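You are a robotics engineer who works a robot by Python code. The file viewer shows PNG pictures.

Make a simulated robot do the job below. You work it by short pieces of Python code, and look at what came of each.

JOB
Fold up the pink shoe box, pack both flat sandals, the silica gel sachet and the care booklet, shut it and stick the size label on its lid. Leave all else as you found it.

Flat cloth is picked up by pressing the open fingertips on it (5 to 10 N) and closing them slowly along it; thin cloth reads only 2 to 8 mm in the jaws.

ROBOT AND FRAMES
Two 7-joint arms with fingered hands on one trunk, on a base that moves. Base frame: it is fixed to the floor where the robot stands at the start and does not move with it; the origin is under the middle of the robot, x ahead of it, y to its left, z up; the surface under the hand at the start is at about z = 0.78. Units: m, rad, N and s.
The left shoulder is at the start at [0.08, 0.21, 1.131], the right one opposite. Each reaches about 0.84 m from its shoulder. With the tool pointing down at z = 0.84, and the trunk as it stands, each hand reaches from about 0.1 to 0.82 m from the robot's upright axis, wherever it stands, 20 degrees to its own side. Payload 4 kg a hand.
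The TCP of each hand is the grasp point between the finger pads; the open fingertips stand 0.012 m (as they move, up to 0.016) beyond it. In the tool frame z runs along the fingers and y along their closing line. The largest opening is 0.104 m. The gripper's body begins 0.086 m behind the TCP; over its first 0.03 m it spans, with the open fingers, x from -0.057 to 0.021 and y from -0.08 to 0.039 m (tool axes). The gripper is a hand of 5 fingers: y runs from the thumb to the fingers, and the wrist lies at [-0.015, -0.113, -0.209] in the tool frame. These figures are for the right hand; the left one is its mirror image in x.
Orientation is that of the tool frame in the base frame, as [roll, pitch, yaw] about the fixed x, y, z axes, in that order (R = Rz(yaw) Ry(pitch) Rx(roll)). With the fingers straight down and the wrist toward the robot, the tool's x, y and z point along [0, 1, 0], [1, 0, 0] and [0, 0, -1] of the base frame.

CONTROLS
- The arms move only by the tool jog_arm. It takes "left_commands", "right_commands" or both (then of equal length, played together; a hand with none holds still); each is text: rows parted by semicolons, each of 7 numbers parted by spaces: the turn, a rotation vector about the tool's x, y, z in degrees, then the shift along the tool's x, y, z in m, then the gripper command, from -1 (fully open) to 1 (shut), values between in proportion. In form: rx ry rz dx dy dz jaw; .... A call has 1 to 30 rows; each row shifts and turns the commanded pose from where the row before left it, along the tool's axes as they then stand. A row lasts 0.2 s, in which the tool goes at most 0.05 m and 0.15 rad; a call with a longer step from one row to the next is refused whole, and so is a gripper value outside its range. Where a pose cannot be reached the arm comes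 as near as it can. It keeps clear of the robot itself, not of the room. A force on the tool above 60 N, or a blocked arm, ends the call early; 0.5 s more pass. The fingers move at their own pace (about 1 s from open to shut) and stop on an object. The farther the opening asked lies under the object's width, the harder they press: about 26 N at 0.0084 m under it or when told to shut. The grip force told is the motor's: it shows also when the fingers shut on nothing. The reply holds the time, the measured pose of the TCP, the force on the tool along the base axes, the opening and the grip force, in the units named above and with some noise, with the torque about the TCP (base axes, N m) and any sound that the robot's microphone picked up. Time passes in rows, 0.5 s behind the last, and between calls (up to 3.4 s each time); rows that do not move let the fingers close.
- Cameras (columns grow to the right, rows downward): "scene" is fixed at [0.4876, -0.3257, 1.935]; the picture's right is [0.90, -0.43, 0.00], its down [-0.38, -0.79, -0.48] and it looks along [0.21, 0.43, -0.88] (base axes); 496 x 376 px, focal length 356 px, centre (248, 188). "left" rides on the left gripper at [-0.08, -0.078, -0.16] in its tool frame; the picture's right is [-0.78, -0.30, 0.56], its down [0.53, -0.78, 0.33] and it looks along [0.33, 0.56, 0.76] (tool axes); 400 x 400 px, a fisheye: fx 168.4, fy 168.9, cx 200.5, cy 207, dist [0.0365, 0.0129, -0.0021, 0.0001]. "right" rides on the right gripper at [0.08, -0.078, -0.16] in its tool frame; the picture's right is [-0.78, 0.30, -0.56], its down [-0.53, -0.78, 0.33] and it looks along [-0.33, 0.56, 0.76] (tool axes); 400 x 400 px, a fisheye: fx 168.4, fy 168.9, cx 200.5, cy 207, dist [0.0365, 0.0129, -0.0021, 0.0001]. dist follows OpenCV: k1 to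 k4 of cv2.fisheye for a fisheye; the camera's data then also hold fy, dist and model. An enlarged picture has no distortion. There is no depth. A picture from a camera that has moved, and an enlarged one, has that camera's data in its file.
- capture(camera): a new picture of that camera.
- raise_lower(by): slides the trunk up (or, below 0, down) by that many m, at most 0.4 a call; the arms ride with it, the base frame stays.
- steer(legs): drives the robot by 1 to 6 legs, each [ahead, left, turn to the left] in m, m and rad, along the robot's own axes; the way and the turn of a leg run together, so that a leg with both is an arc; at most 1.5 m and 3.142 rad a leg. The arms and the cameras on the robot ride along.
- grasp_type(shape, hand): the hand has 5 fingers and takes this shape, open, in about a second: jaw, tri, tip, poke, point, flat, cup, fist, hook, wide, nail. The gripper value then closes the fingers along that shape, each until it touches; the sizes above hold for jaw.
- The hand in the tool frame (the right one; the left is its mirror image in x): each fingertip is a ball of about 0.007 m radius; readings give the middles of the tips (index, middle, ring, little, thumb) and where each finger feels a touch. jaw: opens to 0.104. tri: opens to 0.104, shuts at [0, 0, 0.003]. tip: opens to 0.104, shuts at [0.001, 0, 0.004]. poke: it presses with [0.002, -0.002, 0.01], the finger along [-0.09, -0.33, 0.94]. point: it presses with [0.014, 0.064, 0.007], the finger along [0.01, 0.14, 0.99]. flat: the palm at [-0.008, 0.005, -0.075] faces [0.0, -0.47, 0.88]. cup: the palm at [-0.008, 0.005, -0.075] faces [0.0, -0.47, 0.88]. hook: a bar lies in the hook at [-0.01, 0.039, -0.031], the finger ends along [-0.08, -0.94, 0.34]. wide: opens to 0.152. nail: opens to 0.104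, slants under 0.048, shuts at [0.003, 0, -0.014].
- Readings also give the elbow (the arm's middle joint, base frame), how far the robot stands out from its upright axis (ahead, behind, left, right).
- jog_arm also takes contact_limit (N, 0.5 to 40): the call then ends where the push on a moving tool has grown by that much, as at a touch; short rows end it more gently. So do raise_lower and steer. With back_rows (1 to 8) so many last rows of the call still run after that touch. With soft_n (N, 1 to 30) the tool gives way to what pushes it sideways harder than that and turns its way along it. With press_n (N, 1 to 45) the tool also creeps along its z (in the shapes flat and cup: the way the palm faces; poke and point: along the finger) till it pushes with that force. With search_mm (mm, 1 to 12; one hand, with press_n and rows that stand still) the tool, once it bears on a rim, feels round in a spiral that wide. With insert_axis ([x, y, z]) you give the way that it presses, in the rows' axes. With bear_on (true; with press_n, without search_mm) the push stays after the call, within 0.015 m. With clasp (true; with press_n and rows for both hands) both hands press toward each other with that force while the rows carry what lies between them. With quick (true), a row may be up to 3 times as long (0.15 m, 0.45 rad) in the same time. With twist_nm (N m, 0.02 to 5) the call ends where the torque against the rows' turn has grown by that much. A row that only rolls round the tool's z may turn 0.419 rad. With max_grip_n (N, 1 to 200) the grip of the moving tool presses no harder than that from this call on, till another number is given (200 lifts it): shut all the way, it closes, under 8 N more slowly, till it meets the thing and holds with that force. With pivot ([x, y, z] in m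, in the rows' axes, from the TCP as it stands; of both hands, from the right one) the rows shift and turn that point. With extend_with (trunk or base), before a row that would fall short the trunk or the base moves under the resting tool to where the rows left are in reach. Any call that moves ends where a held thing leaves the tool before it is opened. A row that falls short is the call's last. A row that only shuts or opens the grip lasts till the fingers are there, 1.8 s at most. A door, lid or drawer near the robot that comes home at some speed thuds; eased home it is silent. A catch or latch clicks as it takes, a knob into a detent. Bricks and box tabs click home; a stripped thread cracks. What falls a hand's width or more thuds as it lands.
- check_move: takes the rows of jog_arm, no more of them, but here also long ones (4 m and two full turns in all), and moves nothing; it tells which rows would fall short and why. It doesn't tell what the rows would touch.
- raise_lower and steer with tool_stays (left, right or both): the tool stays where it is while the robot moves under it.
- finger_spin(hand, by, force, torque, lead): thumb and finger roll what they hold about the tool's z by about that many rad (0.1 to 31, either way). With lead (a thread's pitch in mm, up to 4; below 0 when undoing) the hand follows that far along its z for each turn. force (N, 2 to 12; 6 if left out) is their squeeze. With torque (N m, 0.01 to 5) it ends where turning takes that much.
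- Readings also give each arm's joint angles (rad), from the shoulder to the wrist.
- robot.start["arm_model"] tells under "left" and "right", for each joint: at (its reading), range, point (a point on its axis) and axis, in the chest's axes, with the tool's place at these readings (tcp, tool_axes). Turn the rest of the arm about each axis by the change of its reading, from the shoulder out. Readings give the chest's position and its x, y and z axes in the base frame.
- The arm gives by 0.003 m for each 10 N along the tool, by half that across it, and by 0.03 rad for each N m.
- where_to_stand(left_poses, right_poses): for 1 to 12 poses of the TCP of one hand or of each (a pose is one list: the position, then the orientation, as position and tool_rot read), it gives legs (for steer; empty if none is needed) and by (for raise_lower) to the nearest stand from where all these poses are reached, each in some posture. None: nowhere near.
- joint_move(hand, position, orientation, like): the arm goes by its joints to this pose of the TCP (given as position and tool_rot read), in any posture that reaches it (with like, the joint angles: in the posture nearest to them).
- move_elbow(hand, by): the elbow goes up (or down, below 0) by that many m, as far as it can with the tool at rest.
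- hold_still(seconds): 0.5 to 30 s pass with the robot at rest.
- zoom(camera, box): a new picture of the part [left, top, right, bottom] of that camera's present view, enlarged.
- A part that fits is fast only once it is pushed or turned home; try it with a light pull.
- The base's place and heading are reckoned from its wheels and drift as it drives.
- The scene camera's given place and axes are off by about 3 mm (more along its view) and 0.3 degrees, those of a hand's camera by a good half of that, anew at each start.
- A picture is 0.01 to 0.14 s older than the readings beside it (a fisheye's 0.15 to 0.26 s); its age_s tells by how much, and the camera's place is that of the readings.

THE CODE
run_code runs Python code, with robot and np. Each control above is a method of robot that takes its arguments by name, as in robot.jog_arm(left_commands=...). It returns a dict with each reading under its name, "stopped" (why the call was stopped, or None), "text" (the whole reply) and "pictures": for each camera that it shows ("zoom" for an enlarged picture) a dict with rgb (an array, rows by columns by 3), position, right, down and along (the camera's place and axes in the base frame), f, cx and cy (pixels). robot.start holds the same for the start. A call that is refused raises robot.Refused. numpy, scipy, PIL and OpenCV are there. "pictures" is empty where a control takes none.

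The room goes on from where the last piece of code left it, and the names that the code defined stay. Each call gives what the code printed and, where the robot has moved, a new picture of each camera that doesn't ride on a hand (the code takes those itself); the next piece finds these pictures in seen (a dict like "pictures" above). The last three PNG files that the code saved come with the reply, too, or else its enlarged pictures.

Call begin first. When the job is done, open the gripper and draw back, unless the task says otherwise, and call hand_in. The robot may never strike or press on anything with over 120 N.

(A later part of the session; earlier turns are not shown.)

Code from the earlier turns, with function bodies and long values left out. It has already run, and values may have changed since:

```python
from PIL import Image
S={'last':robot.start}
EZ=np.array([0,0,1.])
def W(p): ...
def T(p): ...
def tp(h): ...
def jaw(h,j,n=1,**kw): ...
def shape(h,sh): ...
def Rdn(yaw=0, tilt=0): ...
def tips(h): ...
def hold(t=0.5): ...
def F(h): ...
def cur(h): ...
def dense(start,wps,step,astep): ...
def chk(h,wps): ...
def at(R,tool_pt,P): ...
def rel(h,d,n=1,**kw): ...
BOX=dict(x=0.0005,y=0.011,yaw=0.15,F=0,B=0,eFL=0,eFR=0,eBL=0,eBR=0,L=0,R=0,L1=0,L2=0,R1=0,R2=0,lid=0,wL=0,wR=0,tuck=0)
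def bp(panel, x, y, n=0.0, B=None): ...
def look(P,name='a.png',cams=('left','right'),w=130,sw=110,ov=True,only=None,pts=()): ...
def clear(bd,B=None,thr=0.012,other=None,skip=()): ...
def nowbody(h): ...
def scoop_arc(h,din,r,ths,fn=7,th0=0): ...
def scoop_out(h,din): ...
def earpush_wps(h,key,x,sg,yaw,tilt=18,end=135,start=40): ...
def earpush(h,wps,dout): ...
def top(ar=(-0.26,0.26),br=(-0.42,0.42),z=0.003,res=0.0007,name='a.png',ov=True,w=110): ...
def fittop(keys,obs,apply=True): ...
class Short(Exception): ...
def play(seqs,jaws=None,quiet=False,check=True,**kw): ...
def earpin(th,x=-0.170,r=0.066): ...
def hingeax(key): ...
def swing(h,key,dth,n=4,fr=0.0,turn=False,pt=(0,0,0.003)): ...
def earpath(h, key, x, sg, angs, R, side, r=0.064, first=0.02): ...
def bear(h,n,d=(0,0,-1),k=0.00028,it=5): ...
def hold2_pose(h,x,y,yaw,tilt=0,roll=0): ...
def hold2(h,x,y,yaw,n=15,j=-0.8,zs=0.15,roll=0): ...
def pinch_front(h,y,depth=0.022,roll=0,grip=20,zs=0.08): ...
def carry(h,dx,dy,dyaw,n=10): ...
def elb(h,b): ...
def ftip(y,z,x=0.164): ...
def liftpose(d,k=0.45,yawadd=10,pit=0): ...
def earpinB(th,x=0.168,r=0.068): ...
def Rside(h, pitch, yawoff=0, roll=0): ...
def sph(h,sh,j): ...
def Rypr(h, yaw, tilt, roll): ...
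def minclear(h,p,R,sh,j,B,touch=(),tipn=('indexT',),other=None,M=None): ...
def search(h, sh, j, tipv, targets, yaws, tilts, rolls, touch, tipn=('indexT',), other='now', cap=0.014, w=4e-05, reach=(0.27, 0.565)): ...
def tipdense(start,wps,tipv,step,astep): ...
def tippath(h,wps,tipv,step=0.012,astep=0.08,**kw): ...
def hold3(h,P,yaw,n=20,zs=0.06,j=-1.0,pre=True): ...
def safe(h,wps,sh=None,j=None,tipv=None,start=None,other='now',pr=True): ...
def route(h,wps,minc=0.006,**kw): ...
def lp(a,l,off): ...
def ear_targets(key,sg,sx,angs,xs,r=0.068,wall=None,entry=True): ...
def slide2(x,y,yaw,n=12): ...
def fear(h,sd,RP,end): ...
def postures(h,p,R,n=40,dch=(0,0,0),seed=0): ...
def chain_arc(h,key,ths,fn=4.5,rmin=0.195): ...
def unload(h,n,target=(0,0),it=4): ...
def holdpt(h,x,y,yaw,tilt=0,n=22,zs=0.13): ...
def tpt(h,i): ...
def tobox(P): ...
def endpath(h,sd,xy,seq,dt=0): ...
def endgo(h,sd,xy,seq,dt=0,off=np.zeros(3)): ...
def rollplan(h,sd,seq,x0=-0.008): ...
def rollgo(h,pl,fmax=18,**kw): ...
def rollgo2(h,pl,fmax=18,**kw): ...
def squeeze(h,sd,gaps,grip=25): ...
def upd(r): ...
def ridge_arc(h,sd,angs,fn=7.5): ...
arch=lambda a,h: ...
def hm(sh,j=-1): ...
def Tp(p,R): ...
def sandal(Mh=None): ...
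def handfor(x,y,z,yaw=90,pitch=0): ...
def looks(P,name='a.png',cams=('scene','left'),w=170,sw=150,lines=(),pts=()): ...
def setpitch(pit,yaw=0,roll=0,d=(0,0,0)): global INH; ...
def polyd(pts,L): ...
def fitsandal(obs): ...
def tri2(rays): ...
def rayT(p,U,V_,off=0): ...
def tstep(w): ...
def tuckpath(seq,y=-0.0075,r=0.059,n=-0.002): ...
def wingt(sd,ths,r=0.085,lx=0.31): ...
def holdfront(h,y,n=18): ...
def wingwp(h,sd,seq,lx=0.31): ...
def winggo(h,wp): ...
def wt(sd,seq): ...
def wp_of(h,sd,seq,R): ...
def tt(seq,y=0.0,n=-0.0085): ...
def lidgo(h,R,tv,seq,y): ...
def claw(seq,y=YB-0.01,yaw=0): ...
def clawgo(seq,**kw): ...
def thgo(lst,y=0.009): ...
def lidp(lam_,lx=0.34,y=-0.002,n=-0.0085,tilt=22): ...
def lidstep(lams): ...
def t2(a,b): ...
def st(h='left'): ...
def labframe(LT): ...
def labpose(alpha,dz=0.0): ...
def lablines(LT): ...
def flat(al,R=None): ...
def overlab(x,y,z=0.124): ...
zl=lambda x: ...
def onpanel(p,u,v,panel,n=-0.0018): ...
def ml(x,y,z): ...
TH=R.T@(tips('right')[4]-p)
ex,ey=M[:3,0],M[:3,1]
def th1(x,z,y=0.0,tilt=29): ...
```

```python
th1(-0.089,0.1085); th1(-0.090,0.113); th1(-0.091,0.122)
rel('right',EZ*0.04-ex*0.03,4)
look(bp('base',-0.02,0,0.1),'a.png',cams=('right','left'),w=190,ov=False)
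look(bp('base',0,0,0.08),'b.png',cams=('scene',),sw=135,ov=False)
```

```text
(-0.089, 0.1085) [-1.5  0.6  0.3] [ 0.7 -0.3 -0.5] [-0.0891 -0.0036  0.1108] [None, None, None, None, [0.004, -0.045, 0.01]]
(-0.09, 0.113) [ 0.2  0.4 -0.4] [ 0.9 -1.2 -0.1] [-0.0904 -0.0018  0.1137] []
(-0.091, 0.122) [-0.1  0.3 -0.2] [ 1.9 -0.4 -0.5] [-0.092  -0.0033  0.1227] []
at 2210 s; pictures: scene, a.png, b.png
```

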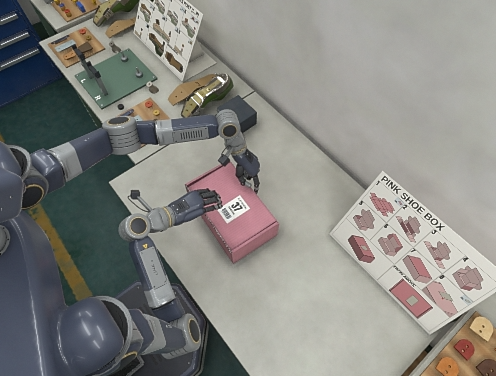

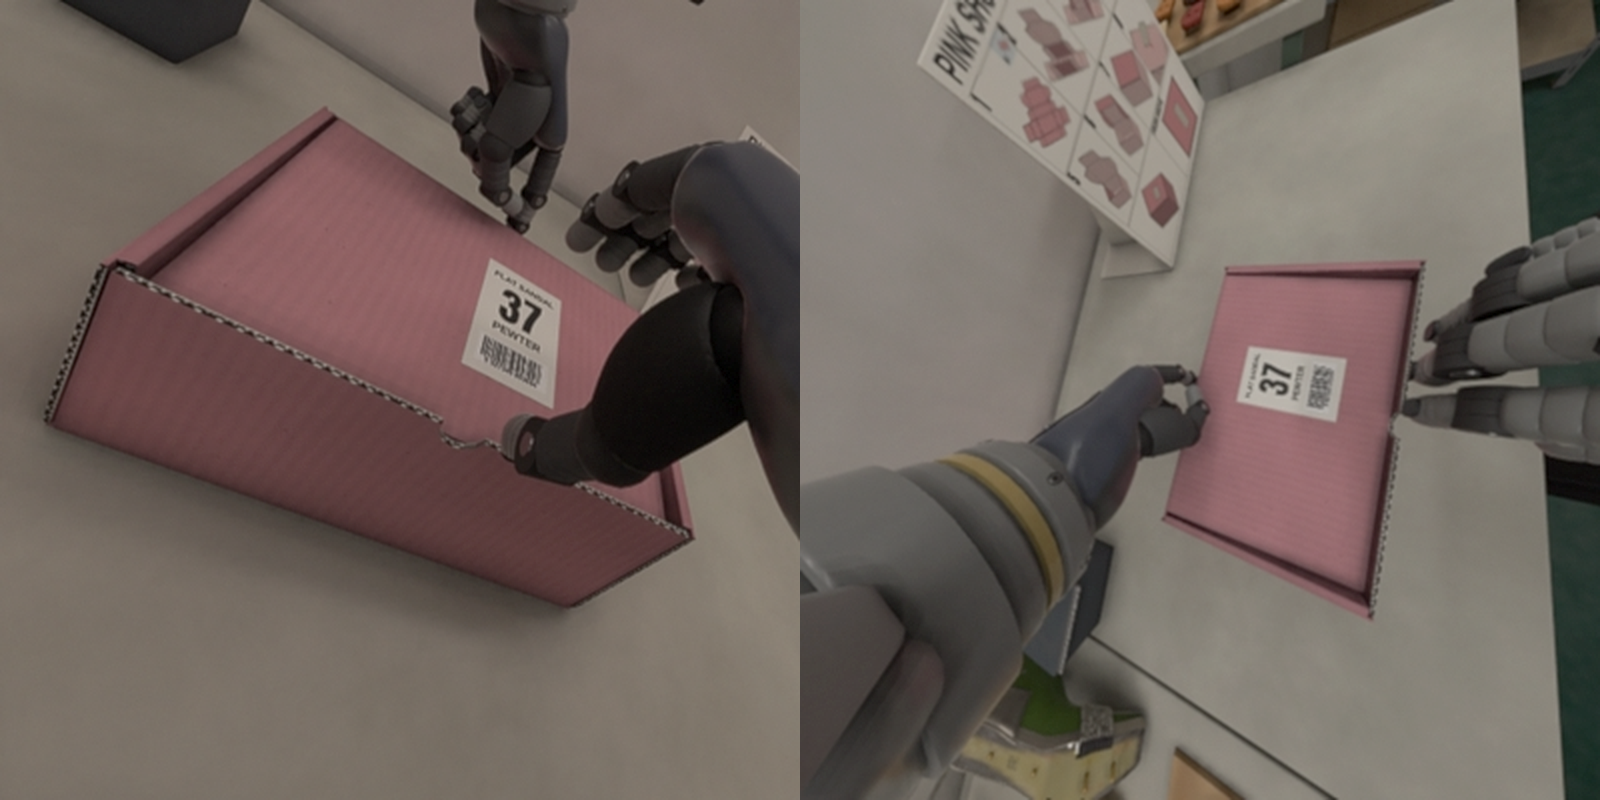

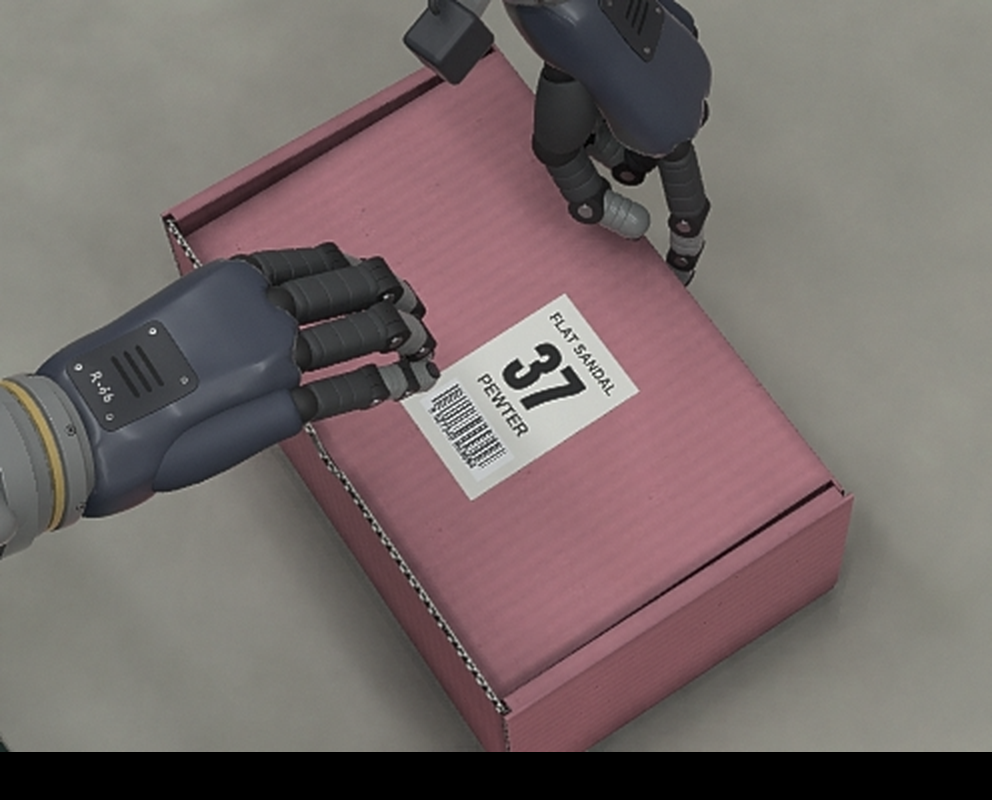

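```python
BOX.update(F=90,B=90.5,lid=92.8,x=BOX['x']+0.001)
rel('left',ex*0.012,3); rel('left',EZ*0.10+ex*0.005,5)
p,R=tp('right'); wr=[(p+[0.01,-0.10,0.04],R),(np.array([-0.02,-0.27,0.24]),Rdn(10,25))]
print(chk('right',dense(cur('right'),wr,0.04,0.15))); route('right',wr); jaw('right',-1,3,max_grip_n=200)
p,R=tp('left'); wl=[(p+[-0.02,0.10,0.03],Rypr('left',-35,5,5)),(np.array([0.0,0.32,0.26]),Rdn(-10,25))]
print(chk('left',dense(cur('left'),wl,0.04,0.15))); route('left',wl); shape('left','jaw'); jaw('left',-1,2,max_grip_n=200)
hold(10)
print(T(S['last']['left_elbow']),T(S['last']['right_elbow']),clear(nowbody('left'),BOX,0.05),clear(nowbody('right'),BOX,0.05))
look(bp('base',0,0,0.07),'a.png',cams=('scene','right'),sw=135,w=150,ov=False)
s0=robot.start['pictures']['scene']['rgb']; s1=list(robot.capture(camera='scene')['pictures'].values())[0]['rgb']
Image.fromarray(np.hstack([s0,s1])).resize((1984,752),Image.LANCZOS).save('b.png')
```

```text
every row is in reach
clear: ['57 F/thumbT', '87 F/thumbT']
every row is in reach
clear: ['87 lid/indexT', '135 lid/indexT']
[-0.4314  0.4042  0.2267] [-0.4031 -0.2449  0.1639] [] []
at 2233 s; pictures: scene, a.png, b.png
```

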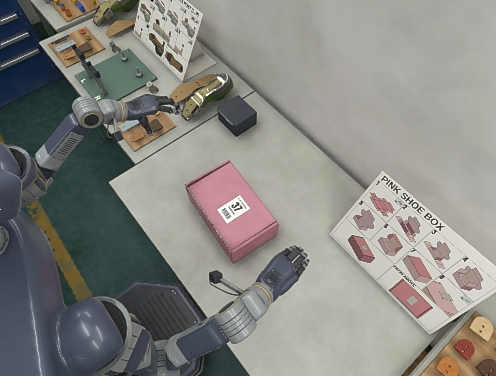

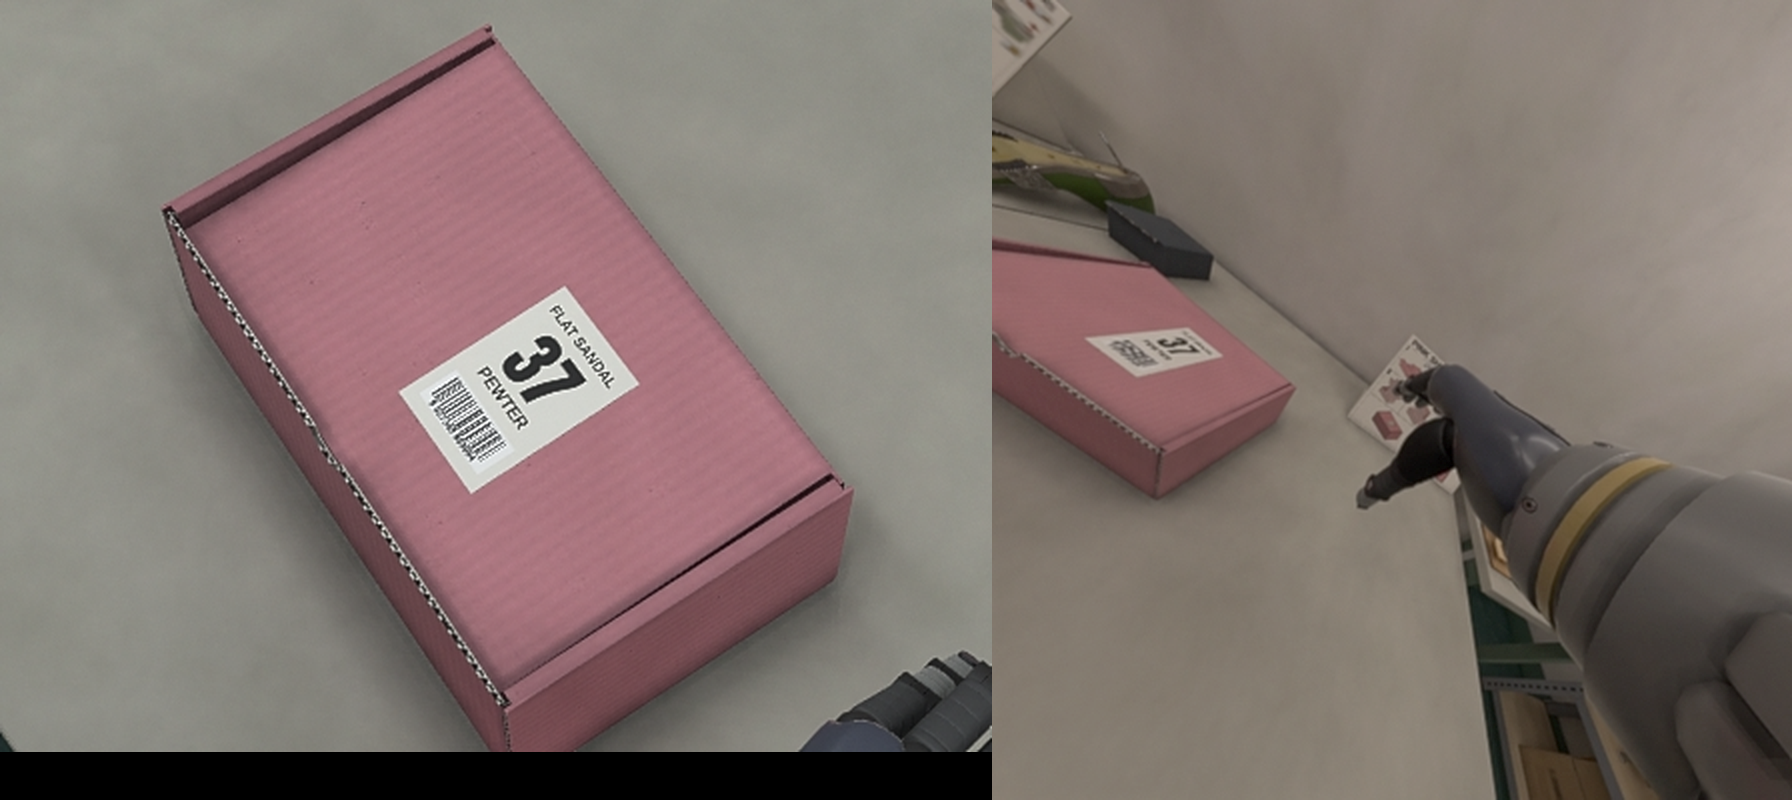

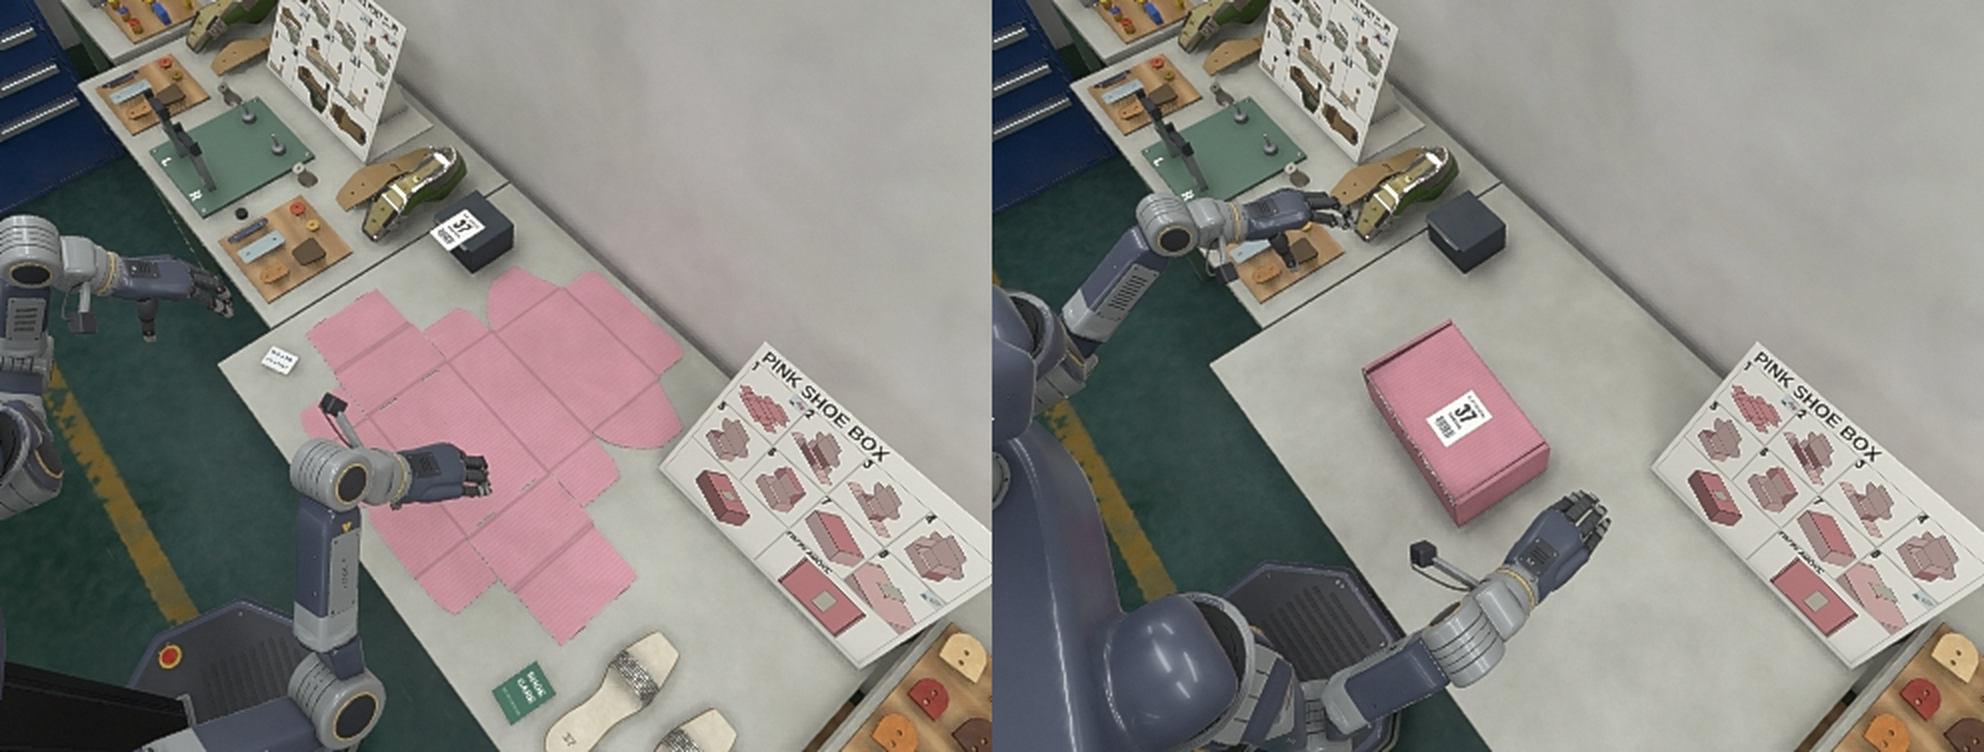

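```python
r=upd(robot.raise_lower(by=0.08)); hold(2); print(r['stopped'],tp('left')[0],tp('right')[0],S['last']['left_finger_gap'],S['last']['right_finger_gap'])
look(bp('base',0,0,0.07),'a.png',cams=('scene',),sw=150,ov=False)
```

```text
None [-0.0021  0.3194  0.3376] [-0.0196 -0.2696  0.32  ] 0.0991 0.1012
at 2236 s; pictures: scene, a.png
```

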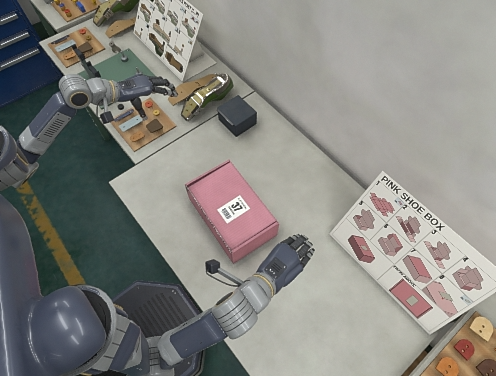

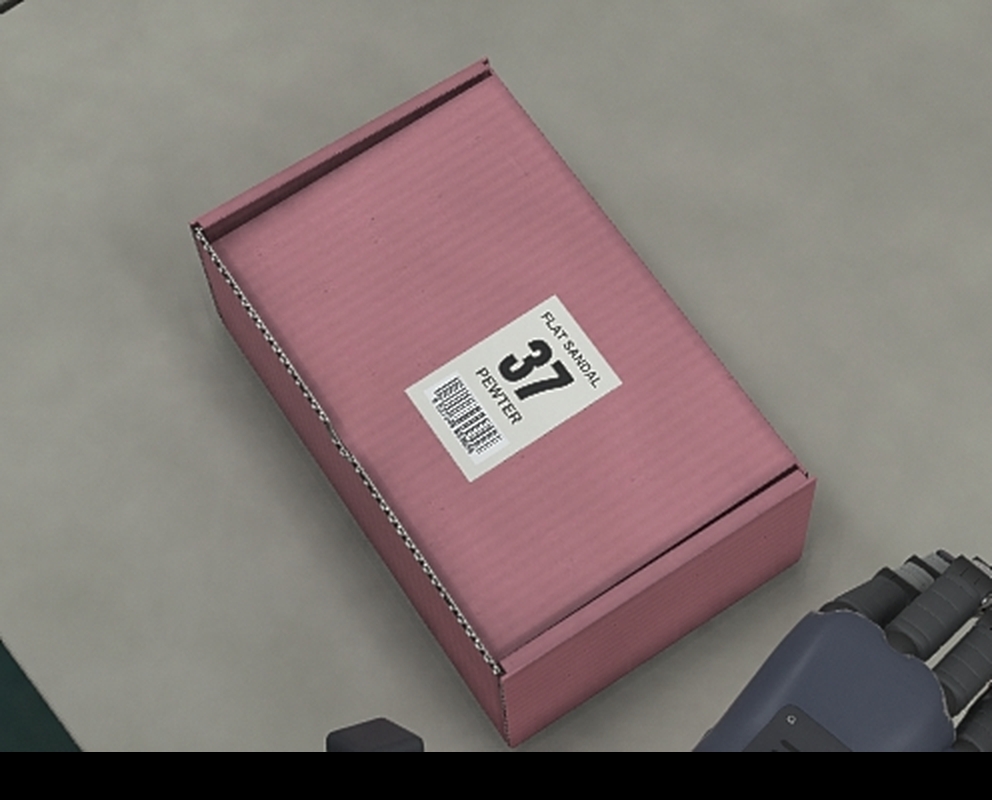

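Request:
hand_in()

```text
Handed in.
```

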